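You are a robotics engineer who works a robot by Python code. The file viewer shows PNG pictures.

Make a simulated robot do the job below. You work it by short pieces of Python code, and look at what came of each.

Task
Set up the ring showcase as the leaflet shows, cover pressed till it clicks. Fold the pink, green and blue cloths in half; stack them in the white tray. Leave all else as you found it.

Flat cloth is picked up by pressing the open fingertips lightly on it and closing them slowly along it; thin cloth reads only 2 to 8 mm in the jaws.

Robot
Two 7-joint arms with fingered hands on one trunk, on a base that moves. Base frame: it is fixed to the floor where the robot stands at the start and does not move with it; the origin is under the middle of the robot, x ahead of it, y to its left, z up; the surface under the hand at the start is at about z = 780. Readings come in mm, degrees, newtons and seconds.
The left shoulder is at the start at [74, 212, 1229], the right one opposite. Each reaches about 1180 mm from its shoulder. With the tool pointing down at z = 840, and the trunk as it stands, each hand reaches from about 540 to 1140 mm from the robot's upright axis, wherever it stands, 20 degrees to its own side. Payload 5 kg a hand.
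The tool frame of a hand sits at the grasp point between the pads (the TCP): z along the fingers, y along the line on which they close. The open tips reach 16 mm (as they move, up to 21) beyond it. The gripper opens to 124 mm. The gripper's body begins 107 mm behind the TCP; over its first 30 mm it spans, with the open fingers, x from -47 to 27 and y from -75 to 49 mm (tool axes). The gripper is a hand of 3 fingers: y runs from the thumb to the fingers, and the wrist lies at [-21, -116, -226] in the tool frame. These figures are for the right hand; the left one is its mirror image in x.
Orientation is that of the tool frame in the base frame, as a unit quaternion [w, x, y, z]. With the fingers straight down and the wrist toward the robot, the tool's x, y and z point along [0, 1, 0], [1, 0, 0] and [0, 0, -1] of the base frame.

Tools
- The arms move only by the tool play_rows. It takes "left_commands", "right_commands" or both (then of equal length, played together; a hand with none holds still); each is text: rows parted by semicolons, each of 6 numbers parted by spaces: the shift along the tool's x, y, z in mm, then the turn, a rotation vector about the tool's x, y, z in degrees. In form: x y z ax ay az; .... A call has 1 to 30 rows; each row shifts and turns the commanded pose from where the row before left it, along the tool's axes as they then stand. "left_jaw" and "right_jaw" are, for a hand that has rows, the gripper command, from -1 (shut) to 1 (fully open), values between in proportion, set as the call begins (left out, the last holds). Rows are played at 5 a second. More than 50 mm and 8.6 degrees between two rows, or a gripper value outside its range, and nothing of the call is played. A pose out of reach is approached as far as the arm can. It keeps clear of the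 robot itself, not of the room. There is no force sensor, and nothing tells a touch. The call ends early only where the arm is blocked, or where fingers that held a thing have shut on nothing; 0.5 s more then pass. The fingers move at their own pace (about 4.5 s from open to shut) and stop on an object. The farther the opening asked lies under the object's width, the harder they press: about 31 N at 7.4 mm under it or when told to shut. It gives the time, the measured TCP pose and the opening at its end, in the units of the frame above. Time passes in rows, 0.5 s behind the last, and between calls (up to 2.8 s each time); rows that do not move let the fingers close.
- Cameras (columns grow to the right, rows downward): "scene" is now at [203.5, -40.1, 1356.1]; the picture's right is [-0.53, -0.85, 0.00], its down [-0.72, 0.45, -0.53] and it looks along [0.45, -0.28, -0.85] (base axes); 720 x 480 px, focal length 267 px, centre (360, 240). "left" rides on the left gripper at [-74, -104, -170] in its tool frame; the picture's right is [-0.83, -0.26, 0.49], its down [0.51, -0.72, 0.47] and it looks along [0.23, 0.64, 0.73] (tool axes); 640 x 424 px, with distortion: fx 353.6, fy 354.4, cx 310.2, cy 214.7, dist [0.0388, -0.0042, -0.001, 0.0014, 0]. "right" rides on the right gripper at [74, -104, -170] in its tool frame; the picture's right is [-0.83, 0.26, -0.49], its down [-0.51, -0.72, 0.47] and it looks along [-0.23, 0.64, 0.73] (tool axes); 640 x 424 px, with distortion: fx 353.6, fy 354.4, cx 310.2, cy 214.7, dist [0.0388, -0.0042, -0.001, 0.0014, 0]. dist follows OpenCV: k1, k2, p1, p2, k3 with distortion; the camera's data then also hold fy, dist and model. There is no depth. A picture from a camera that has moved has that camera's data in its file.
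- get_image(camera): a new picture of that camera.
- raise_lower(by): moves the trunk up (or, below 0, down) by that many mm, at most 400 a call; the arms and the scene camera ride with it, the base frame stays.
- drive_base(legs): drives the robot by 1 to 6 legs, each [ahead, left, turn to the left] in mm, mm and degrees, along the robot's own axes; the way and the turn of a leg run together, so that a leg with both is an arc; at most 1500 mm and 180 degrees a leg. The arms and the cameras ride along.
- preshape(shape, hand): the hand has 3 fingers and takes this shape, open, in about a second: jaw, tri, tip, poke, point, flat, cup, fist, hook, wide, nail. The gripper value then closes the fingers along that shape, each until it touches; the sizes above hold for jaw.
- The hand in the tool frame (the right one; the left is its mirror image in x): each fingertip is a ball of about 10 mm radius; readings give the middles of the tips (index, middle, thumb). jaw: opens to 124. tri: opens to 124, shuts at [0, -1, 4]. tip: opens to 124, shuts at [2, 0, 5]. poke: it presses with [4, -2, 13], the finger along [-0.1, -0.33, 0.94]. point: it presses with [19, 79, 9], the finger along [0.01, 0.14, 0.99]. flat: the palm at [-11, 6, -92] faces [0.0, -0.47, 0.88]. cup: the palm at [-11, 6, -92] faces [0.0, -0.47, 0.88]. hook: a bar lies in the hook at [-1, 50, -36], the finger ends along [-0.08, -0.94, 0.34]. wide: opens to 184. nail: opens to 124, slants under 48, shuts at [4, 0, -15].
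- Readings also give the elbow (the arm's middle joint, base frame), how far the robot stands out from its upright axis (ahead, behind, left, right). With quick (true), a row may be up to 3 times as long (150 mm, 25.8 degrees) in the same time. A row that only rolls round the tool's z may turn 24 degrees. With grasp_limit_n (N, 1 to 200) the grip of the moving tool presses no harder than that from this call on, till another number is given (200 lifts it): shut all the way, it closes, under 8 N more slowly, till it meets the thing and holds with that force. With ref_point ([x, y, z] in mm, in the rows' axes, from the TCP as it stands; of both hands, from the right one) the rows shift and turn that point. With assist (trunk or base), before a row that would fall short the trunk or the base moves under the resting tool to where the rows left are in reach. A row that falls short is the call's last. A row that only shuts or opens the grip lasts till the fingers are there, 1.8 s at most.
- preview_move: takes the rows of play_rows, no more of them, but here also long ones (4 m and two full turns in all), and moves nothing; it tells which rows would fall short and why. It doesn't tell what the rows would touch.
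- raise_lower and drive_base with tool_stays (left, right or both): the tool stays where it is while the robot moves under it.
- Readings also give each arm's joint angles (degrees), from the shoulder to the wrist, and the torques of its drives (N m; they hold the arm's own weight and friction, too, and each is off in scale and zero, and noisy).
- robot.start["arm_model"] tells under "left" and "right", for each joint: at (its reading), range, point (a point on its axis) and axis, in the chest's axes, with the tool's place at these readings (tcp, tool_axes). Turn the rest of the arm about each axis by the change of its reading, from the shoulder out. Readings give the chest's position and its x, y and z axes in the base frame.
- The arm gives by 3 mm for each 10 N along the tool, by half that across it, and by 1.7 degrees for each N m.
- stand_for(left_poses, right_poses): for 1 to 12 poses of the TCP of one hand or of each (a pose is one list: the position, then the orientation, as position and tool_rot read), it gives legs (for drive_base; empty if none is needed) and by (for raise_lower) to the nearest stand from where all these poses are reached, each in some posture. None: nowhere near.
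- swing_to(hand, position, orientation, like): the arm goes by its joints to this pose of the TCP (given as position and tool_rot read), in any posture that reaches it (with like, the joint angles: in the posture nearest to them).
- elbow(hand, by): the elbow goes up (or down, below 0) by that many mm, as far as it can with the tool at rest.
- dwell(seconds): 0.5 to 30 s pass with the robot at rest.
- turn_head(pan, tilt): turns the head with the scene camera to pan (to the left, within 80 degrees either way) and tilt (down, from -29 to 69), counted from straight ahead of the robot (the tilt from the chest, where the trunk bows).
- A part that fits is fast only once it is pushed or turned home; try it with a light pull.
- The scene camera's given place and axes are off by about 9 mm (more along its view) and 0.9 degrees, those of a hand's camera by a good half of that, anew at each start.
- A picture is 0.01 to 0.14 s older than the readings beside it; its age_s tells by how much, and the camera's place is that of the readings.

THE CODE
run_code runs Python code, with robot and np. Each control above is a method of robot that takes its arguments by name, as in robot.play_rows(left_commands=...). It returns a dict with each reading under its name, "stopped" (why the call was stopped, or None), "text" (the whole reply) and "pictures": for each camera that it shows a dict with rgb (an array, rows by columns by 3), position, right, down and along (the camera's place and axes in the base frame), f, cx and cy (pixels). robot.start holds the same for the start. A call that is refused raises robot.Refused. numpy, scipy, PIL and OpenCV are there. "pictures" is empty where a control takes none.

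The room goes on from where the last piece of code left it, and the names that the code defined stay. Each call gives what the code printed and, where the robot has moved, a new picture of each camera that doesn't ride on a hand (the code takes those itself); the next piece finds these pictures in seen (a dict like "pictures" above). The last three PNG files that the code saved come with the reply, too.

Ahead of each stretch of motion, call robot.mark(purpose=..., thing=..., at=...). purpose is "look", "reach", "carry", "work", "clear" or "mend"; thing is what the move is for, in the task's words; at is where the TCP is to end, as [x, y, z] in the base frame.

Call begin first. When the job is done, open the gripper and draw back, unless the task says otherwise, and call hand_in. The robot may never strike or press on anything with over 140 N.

Request:
begin()

```text
The code runs in /workdir/runs/start0.
time: 0.0
left_position: [702.3, 183.0, 1021.5]
left_tool_rot: [0.001, 0.708, 0.706, 0.0]
left_finger_gap: 123.8
left_shape: jaw
left_fingertips: [[-8.7, 70.4, 3.6], [16.2, 71.7, 4.5], [0.4, -71.9, 1.4]]
left_joint angles: [81.7, 45.4, -42.5, 121.6, 44.8, -97.9, 51.5]
left_joint torques: [32.04, 8.28, 20.17, -0.05, -0.95, 1.45, 0.64]
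left_elbow: [374.0, 534.9, 1041.1]
right_position: [627.6, -477.3, 944.3]
right_tool_rot: [0.002, 0.707, 0.707, -0.003]
right_finger_gap: 123.8
right_shape: jaw
right_fingertips: [[9.2, 70.9, 3.6], [-15.6, 72.4, 4.9], [-0.2, -72.4, 1.6]]
right_joint angles: [37.3, 86.9, -14.9, 119.6, 62.6, -55.9, 37.7]
right_joint torques: [20.17, 28.35, 21.58, 1.32, -0.72, 1.14, 0.35]
right_elbow: [114.1, -688.9, 1198.9]
trunk travel left (down, up): [-423.0, 140.0]
robot x, y, heading: [2.1, -0.1, -0.1]
stands out: [800.0, 260.0, 630.0, 770.0]
chest position: [56.5, 0.0, 1238.1]
chest axes: [[0.8829, 0.0, -0.4697], [0.0, 1.0, 0.0], [0.4697, 0.0, 0.8829]]
head pan, tilt: [-32.0, 58.0]
at 0 s; pictures: scene
```

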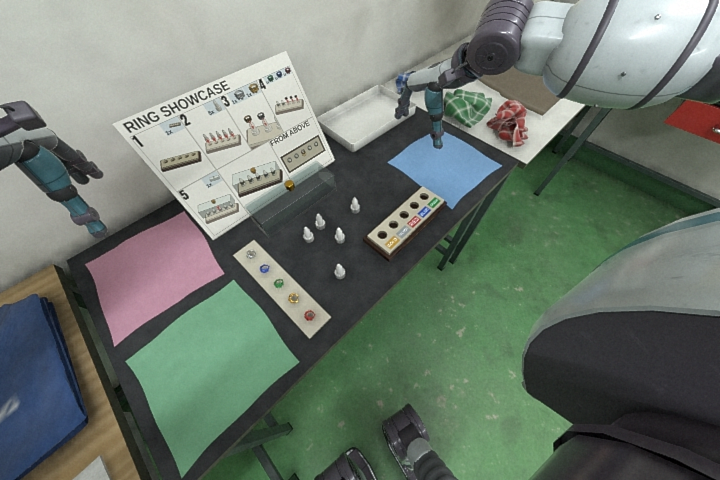

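```python
import numpy as np, cv2
from PIL import Image
print(robot.start.keys())
print(robot.start['arm_model'])
s=robot.start['pictures']['scene']
print({k:v for k,v in s.items() if k!='rgb'})
def save(name,rgb,box=None,sc=1):
    im=Image.fromarray(np.asarray(rgb).astype(np.uint8))
    if box: im=im.crop(box)
    if sc!=1: im=im.resize((int(im.width*sc),int(im.height*sc)),Image.LANCZOS)
    im.save(name)
save('a.png',s['rgb'],(100,40,360,250),5)
L=robot.get_image(camera='left'); R=robot.get_image(camera='right')
print(L.keys())
L=L['pictures']['left'];R=R['pictures']['right']
print({k:v for k,v in L.items() if k!='rgb'})
print({k:v for k,v in R.items() if k!='rgb'})
save('l.png',L['rgb'],None,2);save('r.png',R['rgb'],None,2)
```

```text
dict_keys(['stopped', 'text', 'time', 'left_position', 'left_tool_rot', 'left_finger_gap', 'left_shape', 'left_fingertips', 'left_joint angles', 'left_joint torques', 'left_elbow', 'right_position', 'right_tool_rot', 'right_finger_gap', 'right_shape', 'right_fingertips', 'right_joint angles', 'right_joint torques', 'right_elbow', 'trunk travel left (down, up)', 'robot x, y, heading', 'stands out', 'chest position', 'chest axes', 'head pan, tilt', 'pictures', 'arm_model'])
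{'left': {'at': [81.7, 45.39, -42.46, 121.58, 44.83, -97.89, 51.54], 'range': [[-66.0, 170.0], [-23.0, 147.0], [-147.0, 147.0], [2.0, 144.0], [-164.0, 164.0], [-115.0, 115.0], [-172.0, 172.0]], 'point': [[20.0, 127.9, 0.0], [20.0, 211.7, 0.0], [119.7, 313.9, -14.5], [373.4, 535.3, -24.8], [424.2, 438.4, 71.6], [463.8, 205.1, 256.6], [513.6, 204.9, 233.4]], 'axis': [[0.0, -1.0, 0.0], [0.1443, 0.0, 0.9895], [-0.695, -0.7119, 0.1013], [0.4223, -0.5182, -0.7437], [-0.1318, 0.7767, -0.6159], [-0.3327, -0.62, -0.7106], [-0.9069, 0.0037, 0.4214]], 'slides': [False, False, False, False, False, False, False], 'tcp': [672.0, 183.0, 112.1], 'tool_axes': [[0.0044, 1.0, 0.0007], [0.8823, -0.0042, 0.4707], [0.4707, -0.0014, -0.8823]]}, 'right': {'at': [37.32, 86.86, -14.95, 119.58, 62.63, -55.92, 37.68], 'range': [[-66.0, 170.0], [-23.0, 147.0], [-147.0, 147.0], [2.0, 144.0], [-164.0, 164.0], [-115.0, 115.0], [-172.0, 172.0]], 'point': [[20.0, -128.0, 0.0], [20.0, -211.7, 0.0], [24.8, -355.0, -6.3], [69.1, -688.9, -7.2], [197.8, -648.5, 48.1], [434.3, -496.8, 154.0], [484.1, -497.1, 130.7]], 'axis': [[0.0, -1.0, 0.0], [-0.7952, 0.0, -0.6063], [0.0332, -0.9985, -0.0436], [-0.3798, -0.053, 0.9236], [0.7876, 0.5051, 0.3528], [0.2563, -0.7893, 0.5579], [0.9055, -0.006, -0.4244]], 'slides': [False, False, False, False, False, False, False], 'tcp': [642.2, -477.1, 8.7], 'tool_axes': [[0.004, 1.0, -0.0057], [0.8839, -0.0008, 0.4677], [0.4677, -0.0069, -0.8838]]}}
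{'position': array([ 203.5,  -40.1, 1356.1]), 'right': array([-0.5301, -0.8479,  0.    ]), 'down': array([-0.7188,  0.4494, -0.5304]), 'along': array([ 0.4498, -0.2812, -0.8477]), 'f': 267.1, 'cx': 360.0, 'cy': 240.0, 'age_s': 0.097}
dict_keys(['stopped', 'text', 'taken', 'pictures'])
{'position': array([ 599. ,  109.2, 1190.3]), 'right': array([-0.2655, -0.829 , -0.4921]), 'down': array([-0.7179,  0.5107, -0.4731]), 'along': array([ 0.6435,  0.2277, -0.7308]), 'f': 353.6, 'cx': 310.2, 'cy': 214.7, 'fy': 354.4, 'dist': array([ 0.0388, -0.0042, -0.001 ,  0.0014,  0.    ]), 'model': 'radial', 'age_s': 0.08}
{'position': array([ 523.6, -402.8, 1114.1]), 'right': array([ 0.2609, -0.8276,  0.497 ]), 'down': array([-0.7234, -0.5086, -0.467 ]), 'along': array([ 0.6393, -0.2377, -0.7313]), 'f': 353.6, 'cx': 310.2, 'cy': 214.7, 'fy': 354.4, 'dist': array([ 0.0388, -0.0042, -0.001 ,  0.0014,  0.    ]), 'model': 'radial', 'age_s': 0.067}
at 0 s; pictures: a.png, l.png, r.png
```

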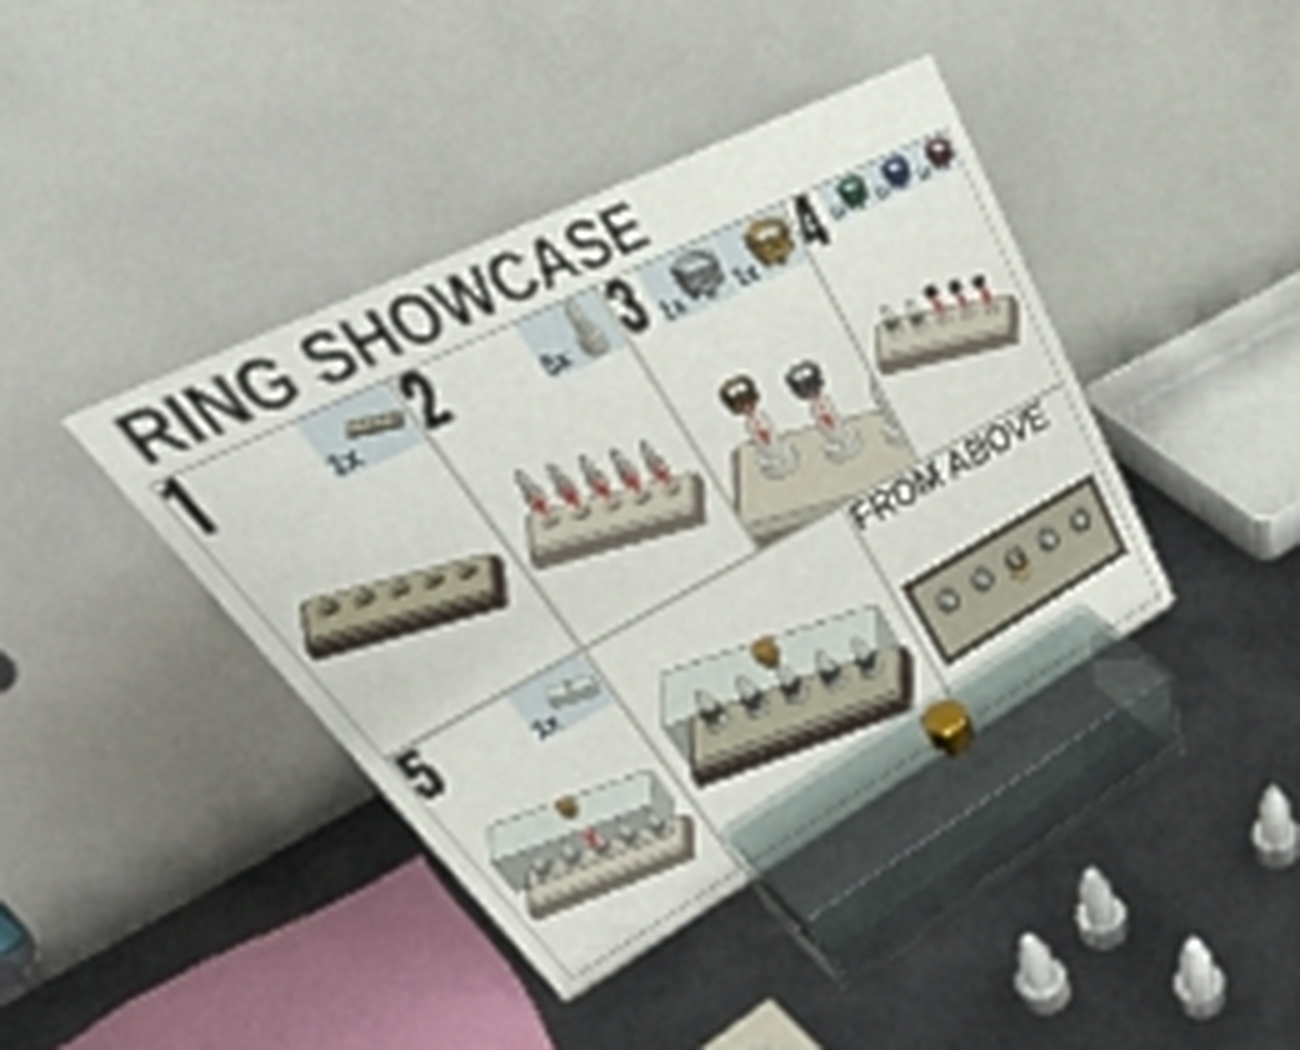

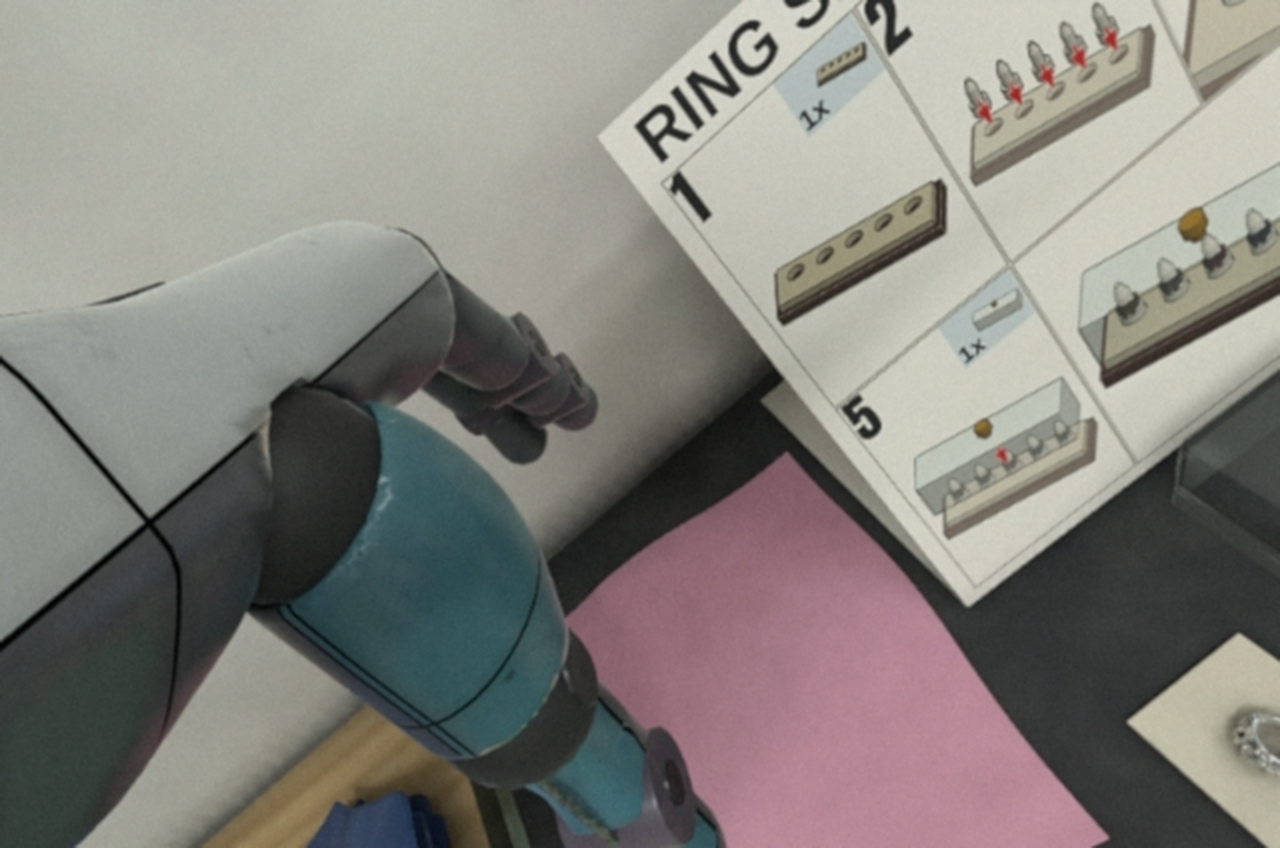

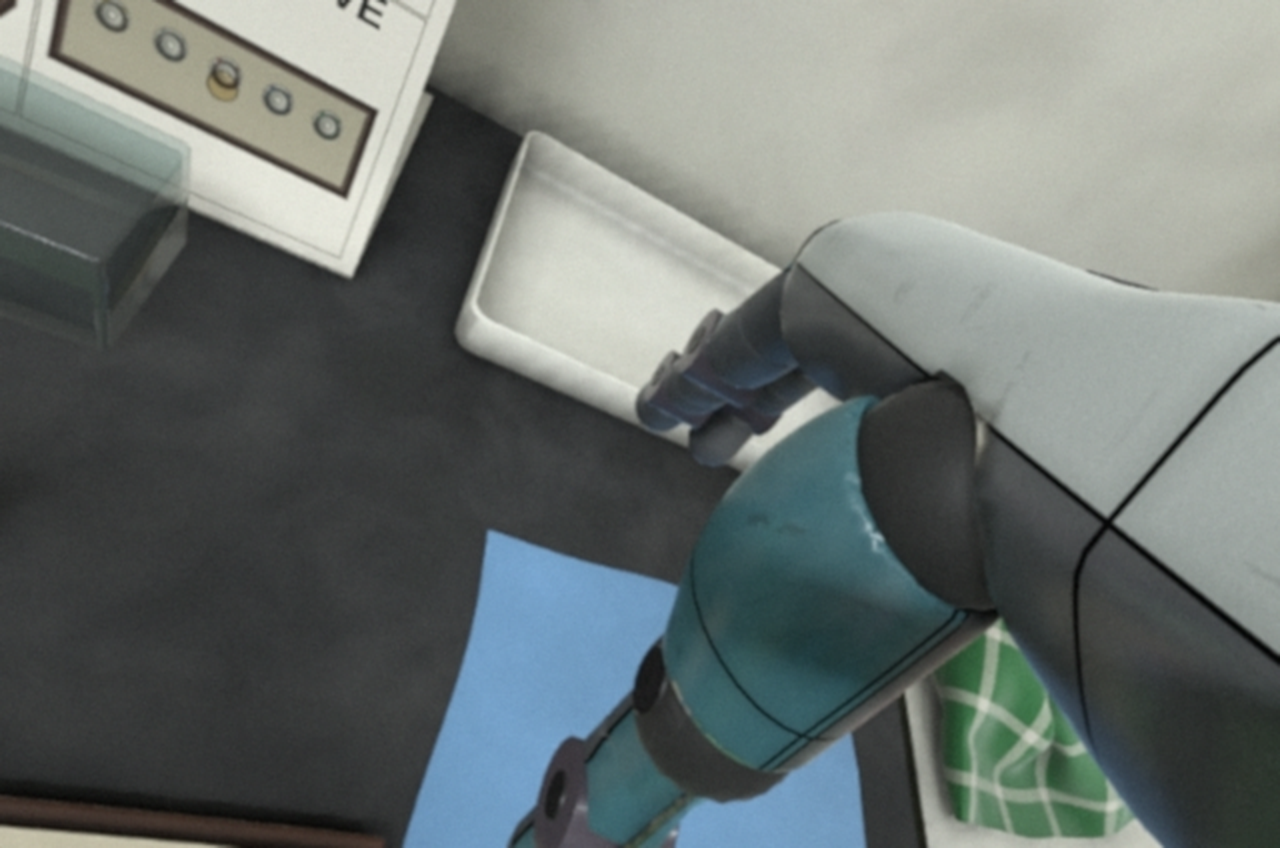

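```python
def ray(c,u,v):
    if 'dist' in c:
        K=np.array([[c['f'],0,c['cx']],[0,c.get('fy',c['f']),c['cy']],[0,0,1]])
        x,y=cv2.undistortPoints(np.array([[[u,v]]],float),K,np.array(c['dist'],float))[0,0]
    else:
        x=(u-c['cx'])/c['f'];y=(v-c['cy'])/c['f']
    d=np.array(c['along'])+x*np.array(c['right'])+y*np.array(c['down'])
    return d/np.linalg.norm(d)
def hit(c,u,v,z=780):
    d=ray(c,u,v);p=np.array(c['position'],float)
    return p+d*(z-p[2])/d[2]
def proj(c,P):
    P=np.atleast_2d(np.array(P,float))-np.array(c['position'])
    X=np.stack([P@c['right'],P@c['down'],P@c['along']],1)
    if 'dist' in c:
        K=np.array([[c['f'],0,c['cx']],[0,c.get('fy',c['f']),c['cy']],[0,0,1]])
        return cv2.projectPoints(X,np.zeros(3),np.zeros(3),K,np.array(c['dist'],float))[0][:,0]
    return np.stack([c['cx']+c['f']*X[:,0]/X[:,2],c['cy']+c['f']*X[:,1]/X[:,2]],1)
def ortho(c,x0,x1,y0,y1,z=780,sc=2,name=None,grid=50):
    # top view: up=+x, left=+y
    xs=np.arange(x1,x0,-1/sc);ys=np.arange(y1,y0,-1/sc)
    Y,X=np.meshgrid(ys,xs)
    P=np.stack([X.ravel(),Y.ravel(),np.full(X.size,z)],1)
    uv=proj(c,P).reshape(X.shape+(2,)).astype(np.float32)
    im=cv2.remap(np.asarray(c['rgb']).astype(np.uint8),uv[...,0],uv[...,1],cv2.INTER_CUBIC)
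    im=np.ascontiguousarray(im)
    if grid:
        for x in np.arange(np.ceil(x0/grid)*grid,x1,grid):
            r=int((x1-x)*sc);cv2.line(im,(0,r),(12,r),(255,255,0),1);cv2.putText(im,str(int(x)),(14,r+4),0,0.45,(255,255,0),1)
            for y in np.arange(np.ceil(y0/grid)*grid,y1,grid):
                cc=int((y1-y)*sc);cv2.drawMarker(im,(cc,r),(255,60,0),cv2.MARKER_CROSS,7,1)
        for y in np.arange(np.ceil(y0/grid)*grid,y1,grid):
            cc=int((y1-y)*sc);cv2.putText(im,str(int(y)),(cc-15,14),0,0.45,(255,255,0),1)
    if name: Image.fromarray(im).save(name)
    return im
np.set_printoptions(precision=1,suppress=True)
ortho(s,250,950,-750,400,780,1.3,'o.png')
save('a.png',s['rgb'],(220,160,460,350),6)
```

```text
at 0 s; pictures: o.png, a.png
```

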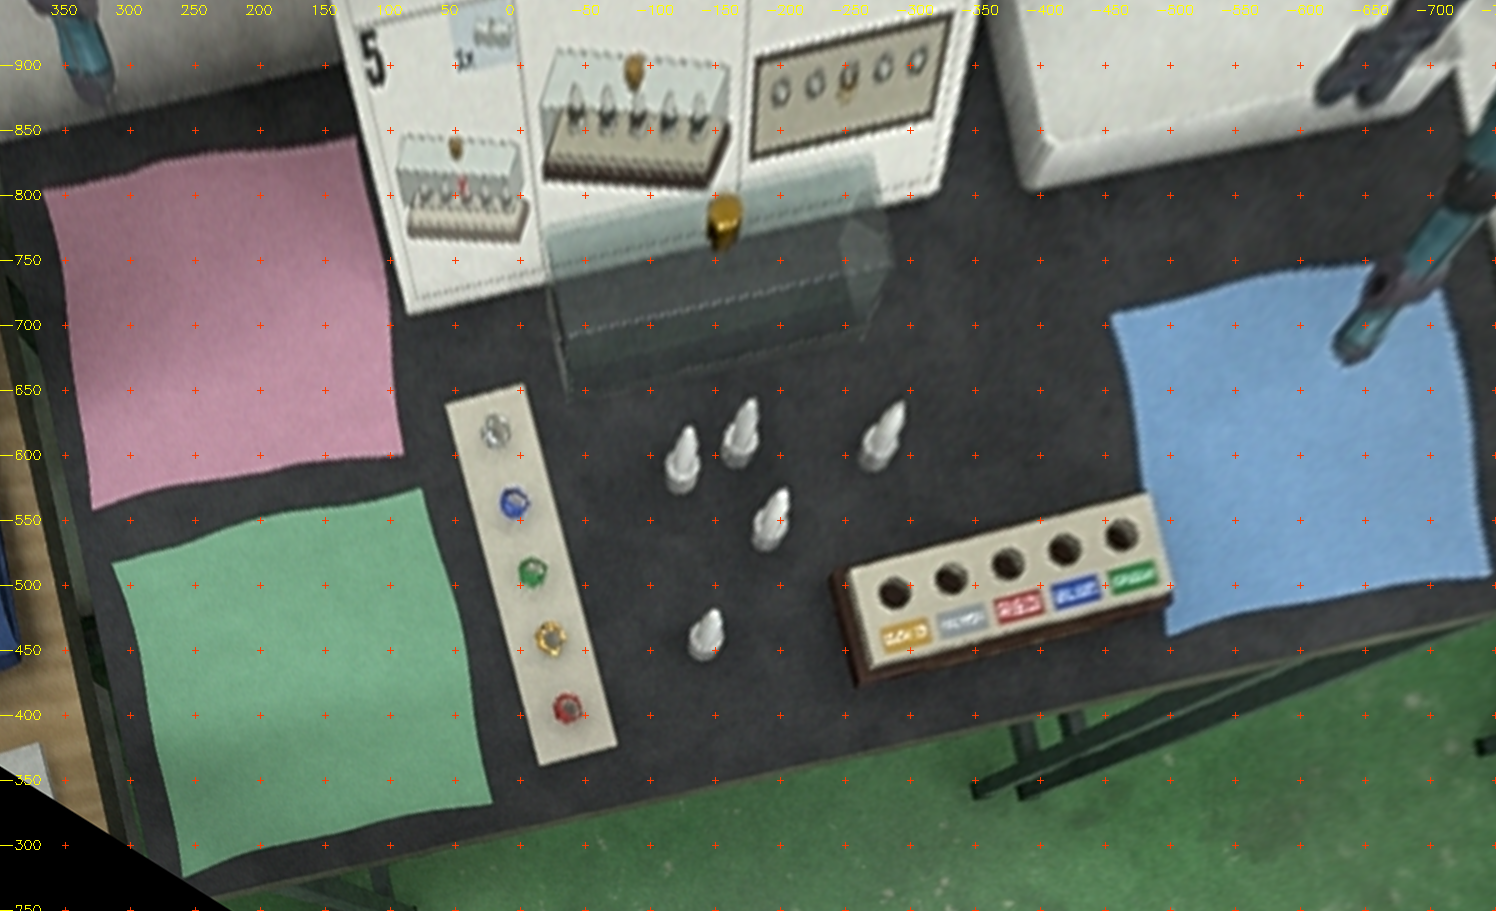

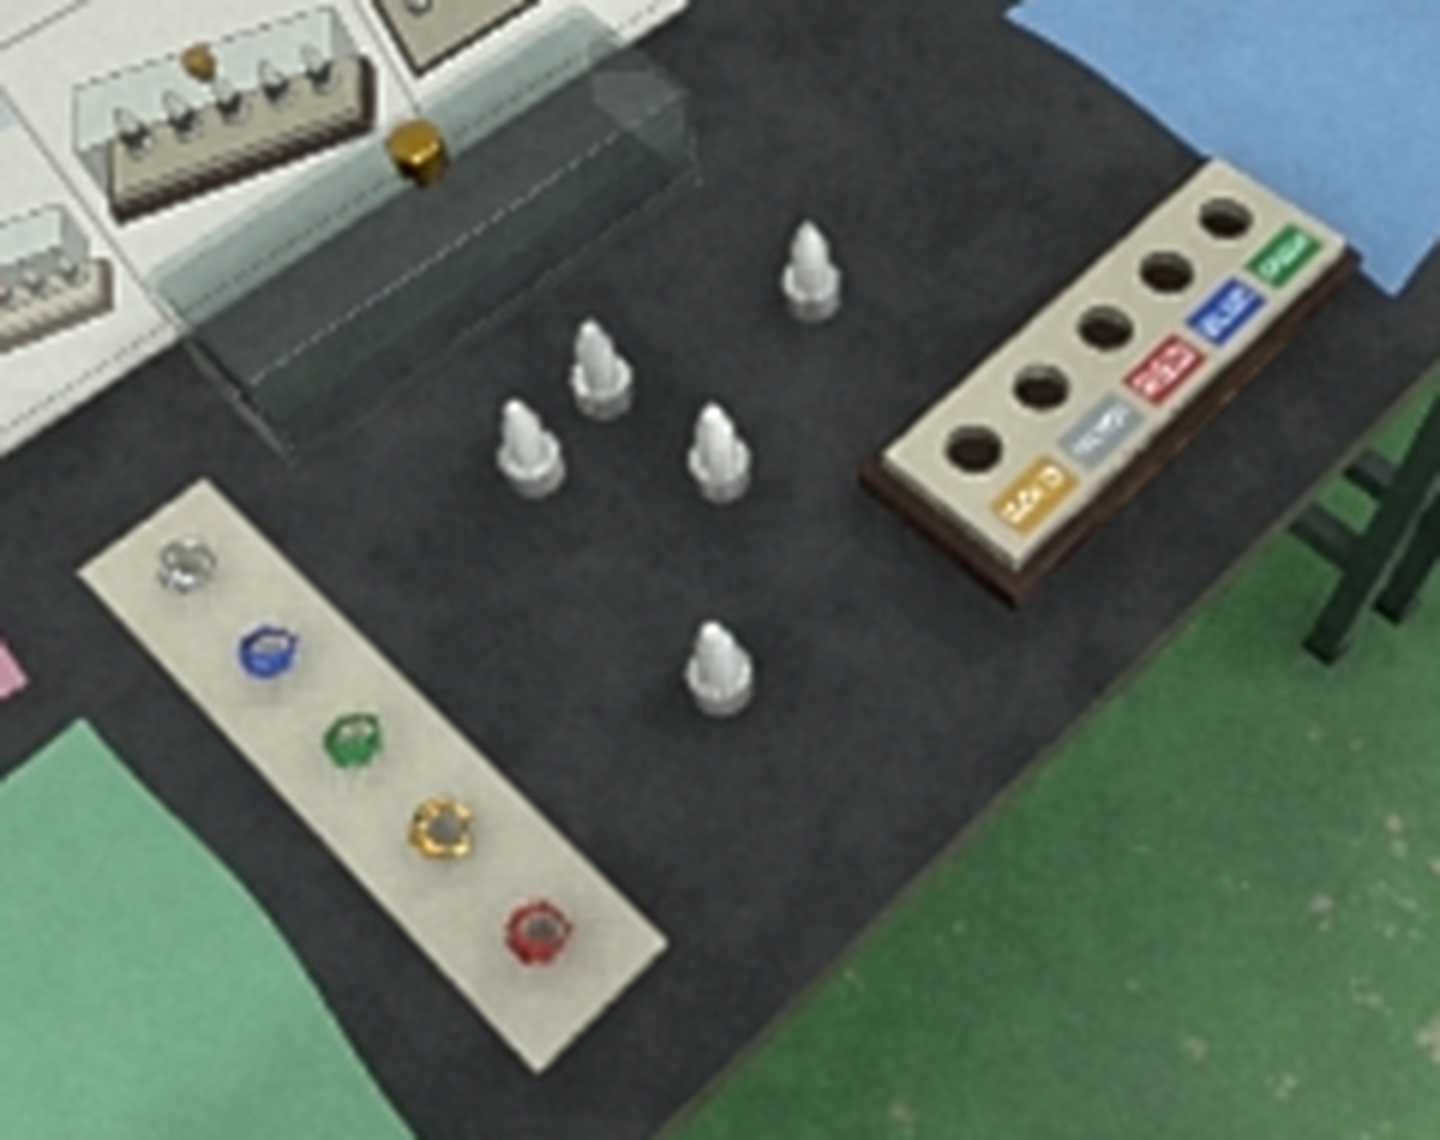

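```python
from scipy.spatial.transform import Rotation as Rot, Slerp
import pickle
def q2R(q): return Rot.from_quat([q[1],q[2],q[3],q[0]]).as_matrix()
def R2q(R):
    q=Rot.from_matrix(R).as_quat(); return [float(q[3]),float(q[0]),float(q[1]),float(q[2])]
R0=np.array([[0,1,0],[1,0,0],[0,0,-1.]]).T
def Rd(yaw,pitch=0,roll=0):
    # yaw: heading of the tool's y; pitch: turn about tool x; roll: about tool y
    return Rot.from_euler('z',yaw,degrees=True).as_matrix()@R0@Rot.from_euler('x',pitch,degrees=True).as_matrix()@Rot.from_euler('y',roll,degrees=True).as_matrix()
def pose(p,R): return [float(x) for x in p]+R2q(R)
ST=robot.start
P=[[405,-36,790],[620,20,790],[455,-140,805],[600,-272,805],[480,-275,830],[520,-440,830],[520,-440,900],[700,-140,860],[700,-140,950],[405,-36,880]]
r=robot.stand_for(right_poses=[pose(p,Rd(14)) for p in P]);print(r)
ortho(s,-600,900,-1400,500,0,0.6,'o.png',grid=200)
for n,(u,v) in dict(trayFL=(324,152),trayBL=(319,120),trayBR=(378,86),trayFR=(417,113),leafTL=(113,123),leafTR=(286,51),leafBL=(213,239),leafBR=(335,160)).items():
    print(n,hit(s,u,v,780),hit(s,u,v,810))
def tri(obs):
    A=np.zeros((3,3));b=np.zeros(3)
    for c,u,v in obs:
        d=ray(c,u,v);M=np.eye(3)-np.outer(d,d);A+=M;b+=M@np.array(c['position'])
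    X=np.linalg.solve(A,b)
    return X,[np.round(proj(c,X)[0]-[u,v],1) for c,u,v in obs]
print(tri([(s,113,123),(L,299,68)]))
print(tri([(s,213,239.5),(L,484,303)]))
print(tri([(s,184.5,211.5),(L,393,226)]))
print(tri([(s,224,274),(L,555,419)]))
print(tri([(s,233,255.3),(L,563,361)]))
print(tri([(s,387.5,162.5),(R,244,265)]))
print(tri([(s,335,160),(R,176.5,139)]))
```

```text
{'stopped': None, 'text': 'legs: []\nby: 100.0', 'legs': [], 'by': 100.0, 'pictures': {}}
trayFL [ 852.5 -309.7  780. ] [ 818.7 -295.7  810. ]
trayBL [1010.9 -373.8  780. ] [ 968.9 -356.4  810. ]
trayBR [1084.3 -675.3  780. ] [1038.4 -642.2  810. ]
trayFR [ 859.8 -693.9  780. ] [ 825.7 -659.9  810. ]
leafTL [1378.3  246.4  780. ] [1317.1  231.5  810. ]
leafTR [1551.4 -484.4  780. ] [1481.3 -461.2  810. ]
leafBL [710.5  85.1 780. ] [684.1  78.6 810. ]
leafBR [ 801.2 -321.5  780. ] [ 770.1 -306.8  810. ]
(array([ 883.7,  123.9, 1028. ]), [array([-1.1, -2.8]), array([2. , 6.2])])
(array([734.9,  90.7, 751.3]), [array([ 0.3, -0.4]), array([-0.7,  1. ])])
(array([895.1, 138. , 732. ]), [array([ 0.5, -0.6]), array([-0.8,  1.3])])
(array([619. ,  96.1, 751.4]), [array([ 0.4, -0.4]), array([-0.9,  1. ])])
(array([656.8,  60.4, 754.2]), [array([ 0.2, -0.3]), array([-0.6,  0.8])])
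(array([ 713.6, -462.6,  768.9]), [array([0.2, 0.1]), array([ 0. , -0.8])])
(array([ 814.3, -326.9,  769.2]), [array([-0.2, -0.4]), array([-0.4,  1. ])])
at 0 s; pictures: scene, o.png
```

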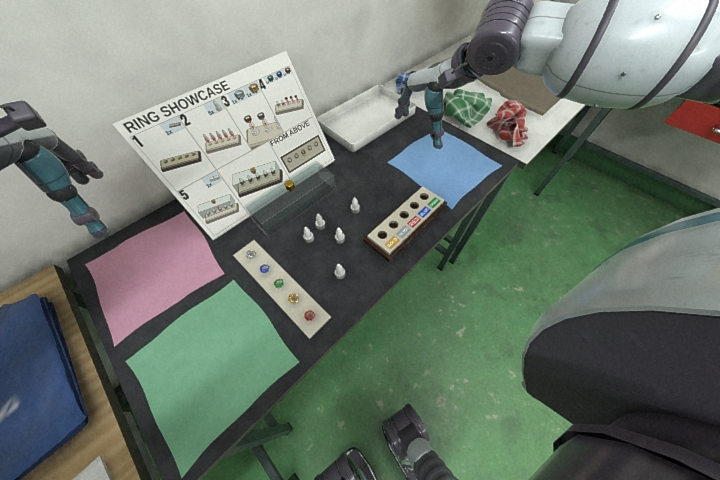

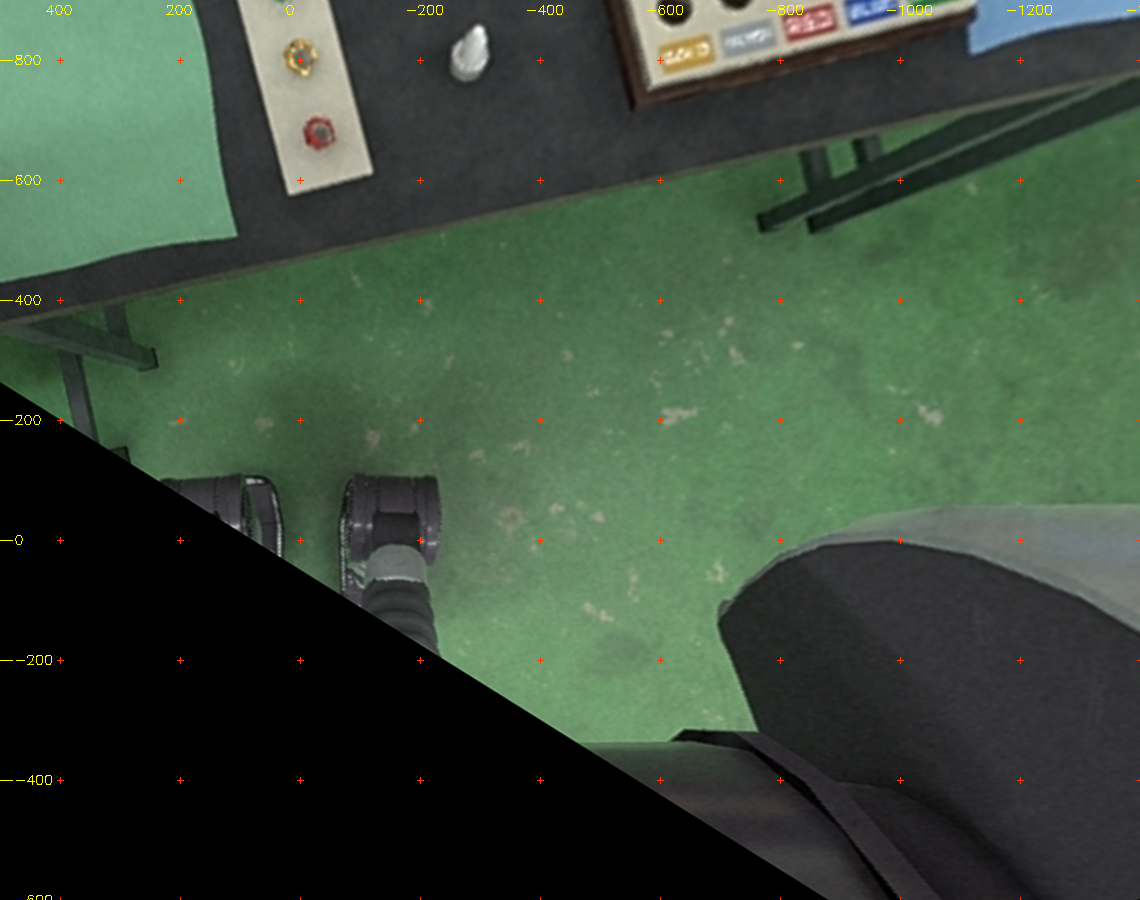

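```python
PICS={'s0':s,'L0':L,'R0':R}
robot.mark(purpose='reach',thing='ring showcase cones',at=[543,-386,944])
ST=robot.drive_base(legs=[[-174,-32,12]])
print(ST['text'])
PICS['s1']=ST['pictures']['scene'] if 'scene' in ST['pictures'] else robot.get_image(camera='scene')['pictures']['scene']
def snap(cam,name):
    c=robot.get_image(camera=cam)['pictures'][cam]
    if cam!='scene':
        c['tp']=np.array(ST[cam+'_position'],float);c['tR']=q2R(ST[cam+'_tool_rot']);c['tips']=np.array(ST[cam+'_fingertips'])
    c['cam']=cam
    PICS[name]=c;return c
snap('left','L1');snap('right','R1')
save('l.png',PICS['L1']['rgb'],None,2);save('r.png',PICS['R1']['rgb'],None,2)
```

```text
time: 2.1
left_position: [482.2, 271.9, 1020.8]
left_tool_rot: [0.001, 0.634, 0.773, 0.0]
left_finger_gap: 123.8
left_shape: jaw
left_fingertips: [[-8.7, 70.4, 3.6], [16.2, 71.7, 4.5], [0.4, -71.9, 1.4]]
left_joint angles: [81.7, 45.4, -42.5, 121.6, 44.8, -97.9, 51.5]
left_joint torques: [32.08, 7.84, 19.72, -0.42, -0.86, 1.42, 0.5]
left_elbow: [90.0, 551.1, 1040.9]
right_position: [541.3, -390.1, 943.7]
right_tool_rot: [0.002, 0.633, 0.774, -0.004]
right_finger_gap: 123.8
right_shape: jaw
right_fingertips: [[9.2, 70.9, 3.6], [-15.6, 72.4, 4.9], [-0.2, -72.4, 1.6]]
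right_joint angles: [37.3, 86.9, -15.0, 119.6, 62.6, -55.9, 37.7]
right_joint torques: [20.48, 28.02, 21.62, 1.45, -0.61, 1.05, 0.27]
right_elbow: [79.9, -701.0, 1199.1]
trunk travel left (down, up): [-423.0, 140.0]
robot x, y, heading: [-167.8, -51.4, 11.6]
stands out: [800.0, 260.0, 630.0, 770.0]
chest position: [-113.6, -37.4, 1238.0]
chest axes: [[0.8645, 0.1772, -0.4703], [-0.2008, 0.9796, 0.0], [0.4607, 0.0944, 0.8825]]
head pan, tilt: [-32.0, 58.0]
at 2 s; pictures: scene, l.png, r.png
```

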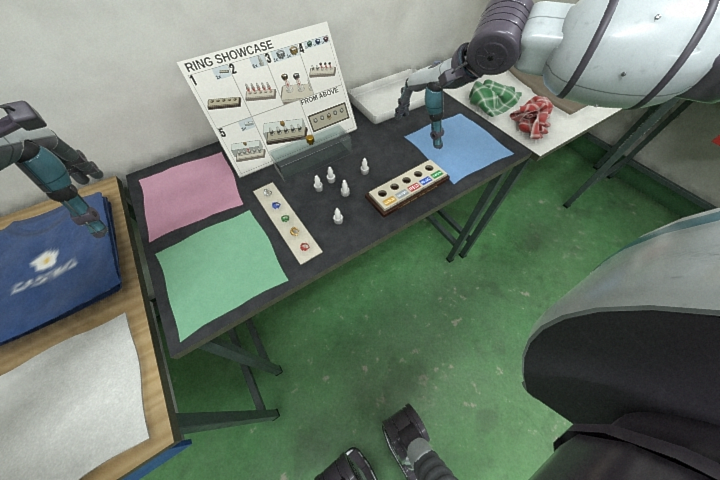

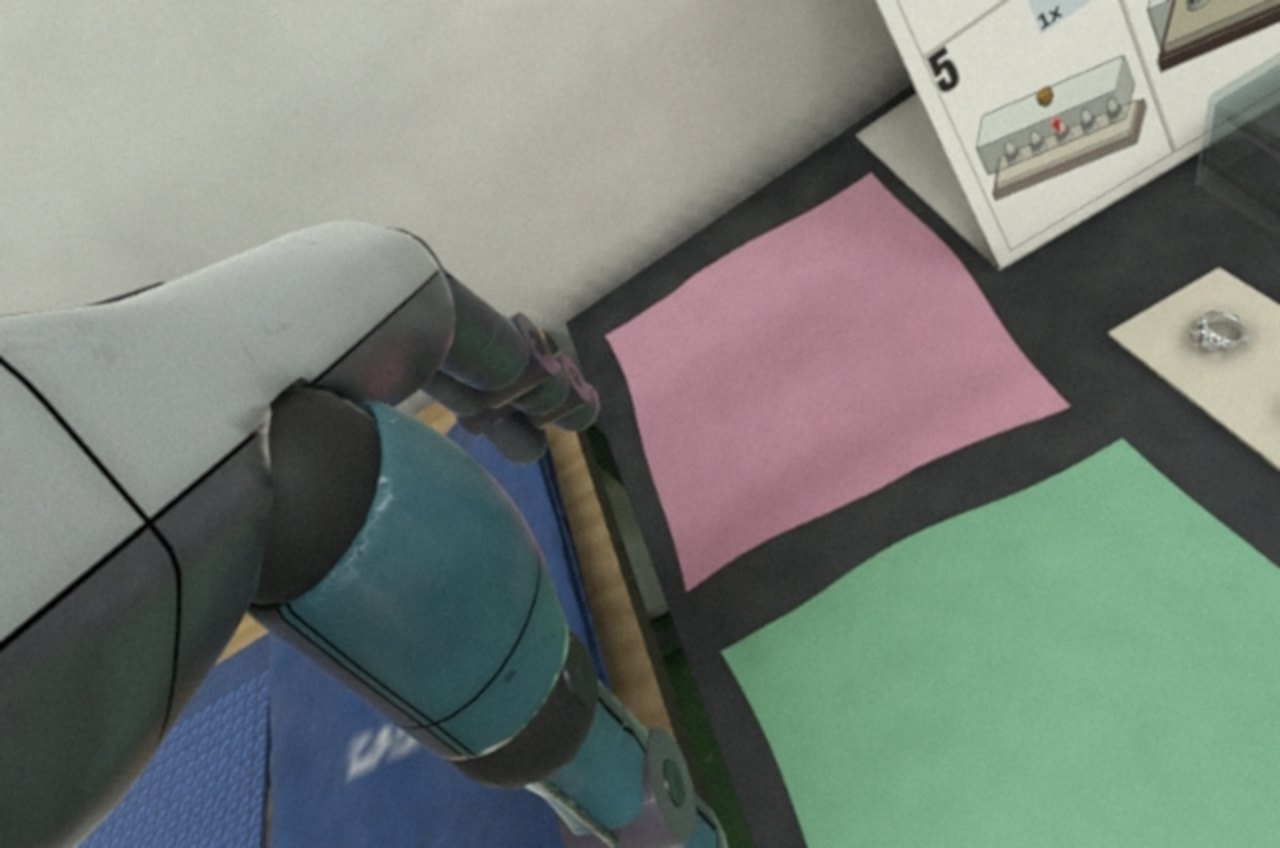

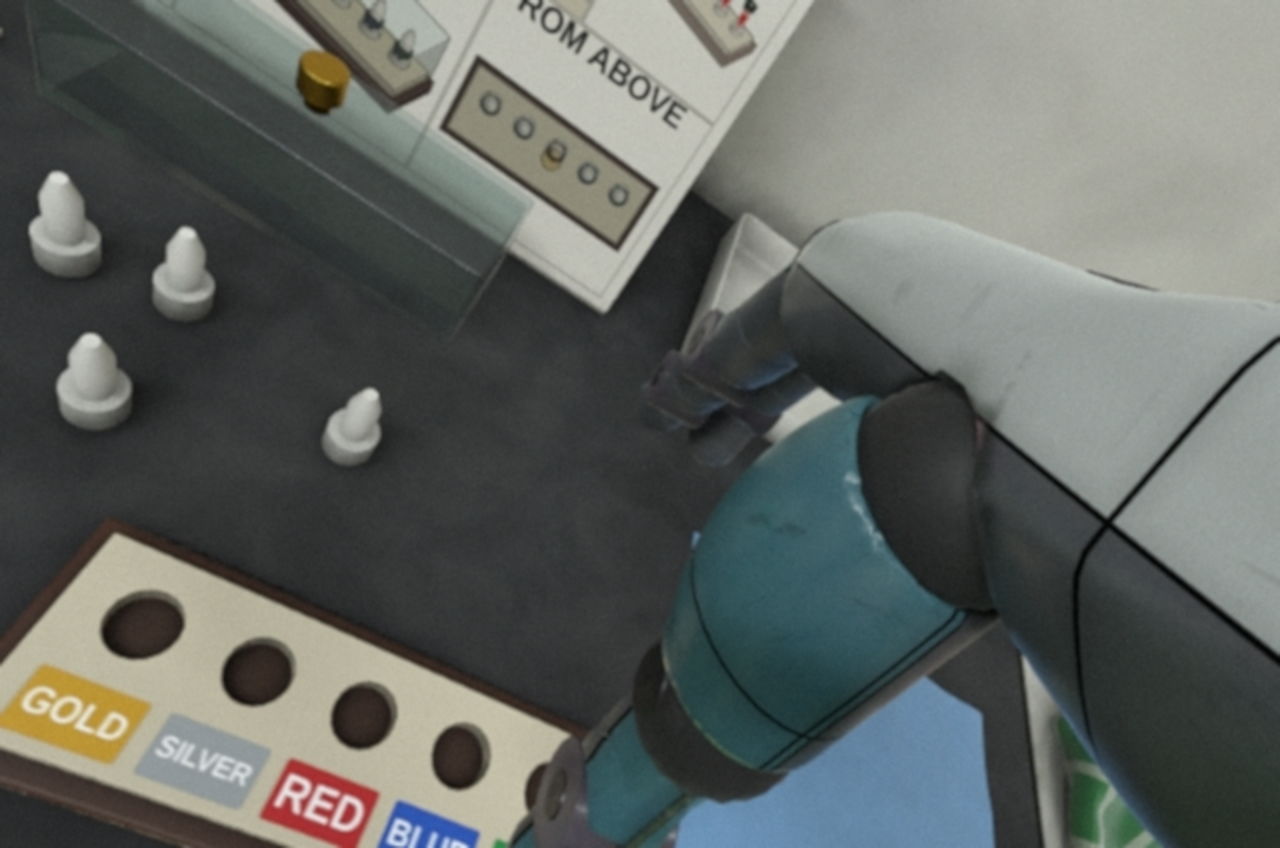

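```python
from scipy.optimize import least_squares
for k in ('L0','R0'):
    h='left' if k[0]=='L' else 'right'
    PICS[k]['tp']=np.array(robot.start[h+'_position'],float);PICS[k]['tR']=q2R(robot.start[h+'_tool_rot']);PICS[k]['cam']=h
PICS['s0']['cam']='scene';PICS['s1']['cam']='scene'
def corner(pic,u,v,w=4):
    g=cv2.cvtColor(np.asarray(PICS[pic]['rgb']).astype(np.uint8),cv2.COLOR_RGB2GRAY).astype(np.float32)
    p=cv2.cornerSubPix(g,np.array([[[u,v]]],np.float32),(w,w),(-1,-1),(3,50,0.01))[0,0]
    return float(p[0]),float(p[1])
raw={
 'pinkBR':{'s0':(184.5,211.5),'s1':(221,152),'L0':(393,226),'L1':(435,86)},
 'pinkFR':{'s0':(224,274),'s1':(243,204),'L0':(555,419),'L1':(534,203)},
 'pinkFL':{'s0':(114,345),'s1':(149,241),'L1':(343,295)},
 'pinkBL':{'s0':(86,264),'s1':(138,180),'L1':(303,168)},
 'greenBR':{'s0':(233,280),'s1':(249,210),'L1':(561,219)},
 'greenBL':{'s0':(126,361),'s1':(155,253),'L1':(361,326)},
 'greenFR':{'s0':(299,362),'s1':(287,280)},
 'greenFL':{'s0':(182,476),'s1':(180,342)},
 'padBL':{'s0':(233,255),'s1':(254,191),'L0':(563,361),'L1':(554,166)},
 'padBR':{'s0':(254,239.5),'s1':(272,181),'L0':(620,316),'L1':(609,134)},
 'padFL':{'s0':(309.5,338.5),'s1':(300,265)},
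 'padFR':{'s0':(331,317),'s1':(324,252)},
 'blueBL':{'s0':(387.5,162.5),'s1':(404,136),'R0':(244,265)},
 'blueFL':{'s0':(452,209),'s1':(453,184)},
 'blueFR':{'s0':(502,166),'s1':(514,153)},
 'leafBL':{'s0':(213,239.5),'s1':(238,177),'L0':(484,303),'L1':(500,134)},
 'leafBR':{'s0':(335,160),'s1':(357,128),'R0':(176.5,139),'R1':(302,157)},
 'faBL':{'R0':(25,27),'R1':(220,63)},
 'faBR':{'R0':(173,98),'R1':(310,125)},
 'faTR':{'R0':(188,55),'R1':(329,93)},
 'topBL':{'s0':(366.5,236.5),'s1':(368,194),'R1':(57,266)},
}
OBS={}
tiles=[]
for n,d in raw.items():
    OBS[n]={}
    for k,(u,v) in d.items():
        p=corner(k,u,v,3 if k[0]=='s' else 4);OBS[n][k]=p
        im=np.asarray(PICS[k]['rgb']).astype(np.uint8)
        t=cv2.getRectSubPix(im,(21,21),p);t=cv2.resize(t,(126,126),interpolation=cv2.INTER_CUBIC)
        cv2.drawMarker(t,(63,63),(255,0,0),cv2.MARKER_CROSS,8,1);cv2.putText(t,n+' '+k,(2,12),0,0.4,(255,255,0),1);tiles.append(t)
def sheet(tiles,n,name):
    tiles=list(tiles)
    while len(tiles)%n: tiles.append(np.zeros_like(tiles[0]))
    Image.fromarray(np.vstack([np.hstack(tiles[i:i+n]) for i in range(0,len(tiles),n)])).save(name)
sheet(tiles,10,'t.png')
for n,d in OBS.items(): print(n,tri([(PICS[k],*p) for k,p in d.items()]))
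```

```text
pinkBR (array([887.4, 131.2, 751.7]), [array([-1.5, -2. ]), array([-1.1,  0.5]), array([ 1.2, -2.3]), array([2.6, 4.1])])
pinkFR (array([620.8,  95.1, 759.9]), [array([-1.2, -1.7]), array([ 0.1, -0.1]), array([-0.7, -1.8]), array([2.2, 5.1])])
pinkFL (array([593.8, 360.1, 734.3]), [array([-1. , -2.8]), array([0., 1.]), array([0.8, 2.7])])
pinkBL (array([852.2, 396.3, 744.2]), [array([-1.6, -2.9]), array([-0.3, -0.5]), array([1.8, 5. ])])
greenBR (array([596.4,  81.7, 755.9]), [array([-0.9, -1.7]), array([0.5, 0. ]), array([0.4, 4.1])])
greenBL (array([545. , 340.4, 739.9]), [array([-1.1, -2.5]), array([0.1, 1.1]), array([1. , 2.2])])
greenFR (array([333. ,  21.8, 777.2]), [array([-0.1,  0. ]), array([ 0.1, -0. ])])
greenFL (array([275.9, 263. , 774.1]), [array([-0.3,  0.2]), array([ 0.2, -0.1])])
padBL (array([657.1,  61. , 763.6]), [array([-0.9, -1.6]), array([ 0.3, -0.4]), array([-1. , -0.5]), array([1.6, 4.9])])
padBR (array([672.5,  -0.6, 765.3]), [array([-1. , -1.5]), array([ 0.3, -0.2]), array([-1.3, -0.3]), array([2. , 4.5])])
padFL (array([361.3, -14.5, 779.8]), [array([-0.1,  0.1]), array([ 0.1, -0. ])])
padFR (array([377.1, -74.2, 780. ]), [array([-0.1,  0.1]), array([ 0.1, -0.1])])
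blueBL (array([ 713.2, -458.9,  774. ]), [array([0.2, 0.1]), array([0.7, 0.4]), array([-0.8, -3.2])])
blueFL (array([ 459.8, -495. ,  782.6]), [array([-0.1,  0. ]), array([ 0., -0.])])
blueFR (array([ 501.8, -732.8,  791. ]), [array([-0., -0.]), array([-0.,  0.])])
leafBL (array([732.6,  91. , 761.1]), [array([-0.8, -2. ]), array([ 0.1, -0.6]), array([-0.4,  0. ]), array([1.1, 5.4])])
leafBR (array([ 815.9, -326.1,  770.6]), [array([-0.2, -0.6]), array([0.5, 0.3]), array([ 1.1, -0.2]), array([-1.8, -0.3])])
faBL (array([ 793.5, -176. ,  816.8]), [array([0.1, 0.2]), array([ 0. , -0.2])])
faBR (array([ 819.6, -308.8,  817.8]), [array([0.1, 0.1]), array([ 0. , -0.1])])
faTR (array([ 844.1, -303.7,  859.6]), [array([0. , 0.2]), array([ 0. , -0.2])])
topBL (array([ 503.1, -245.5,  799.6]), [array([-0.4, -0.4]), array([0.2, 0.2]), array([-0.8,  0.5])])
at 2 s; pictures: t.png
```

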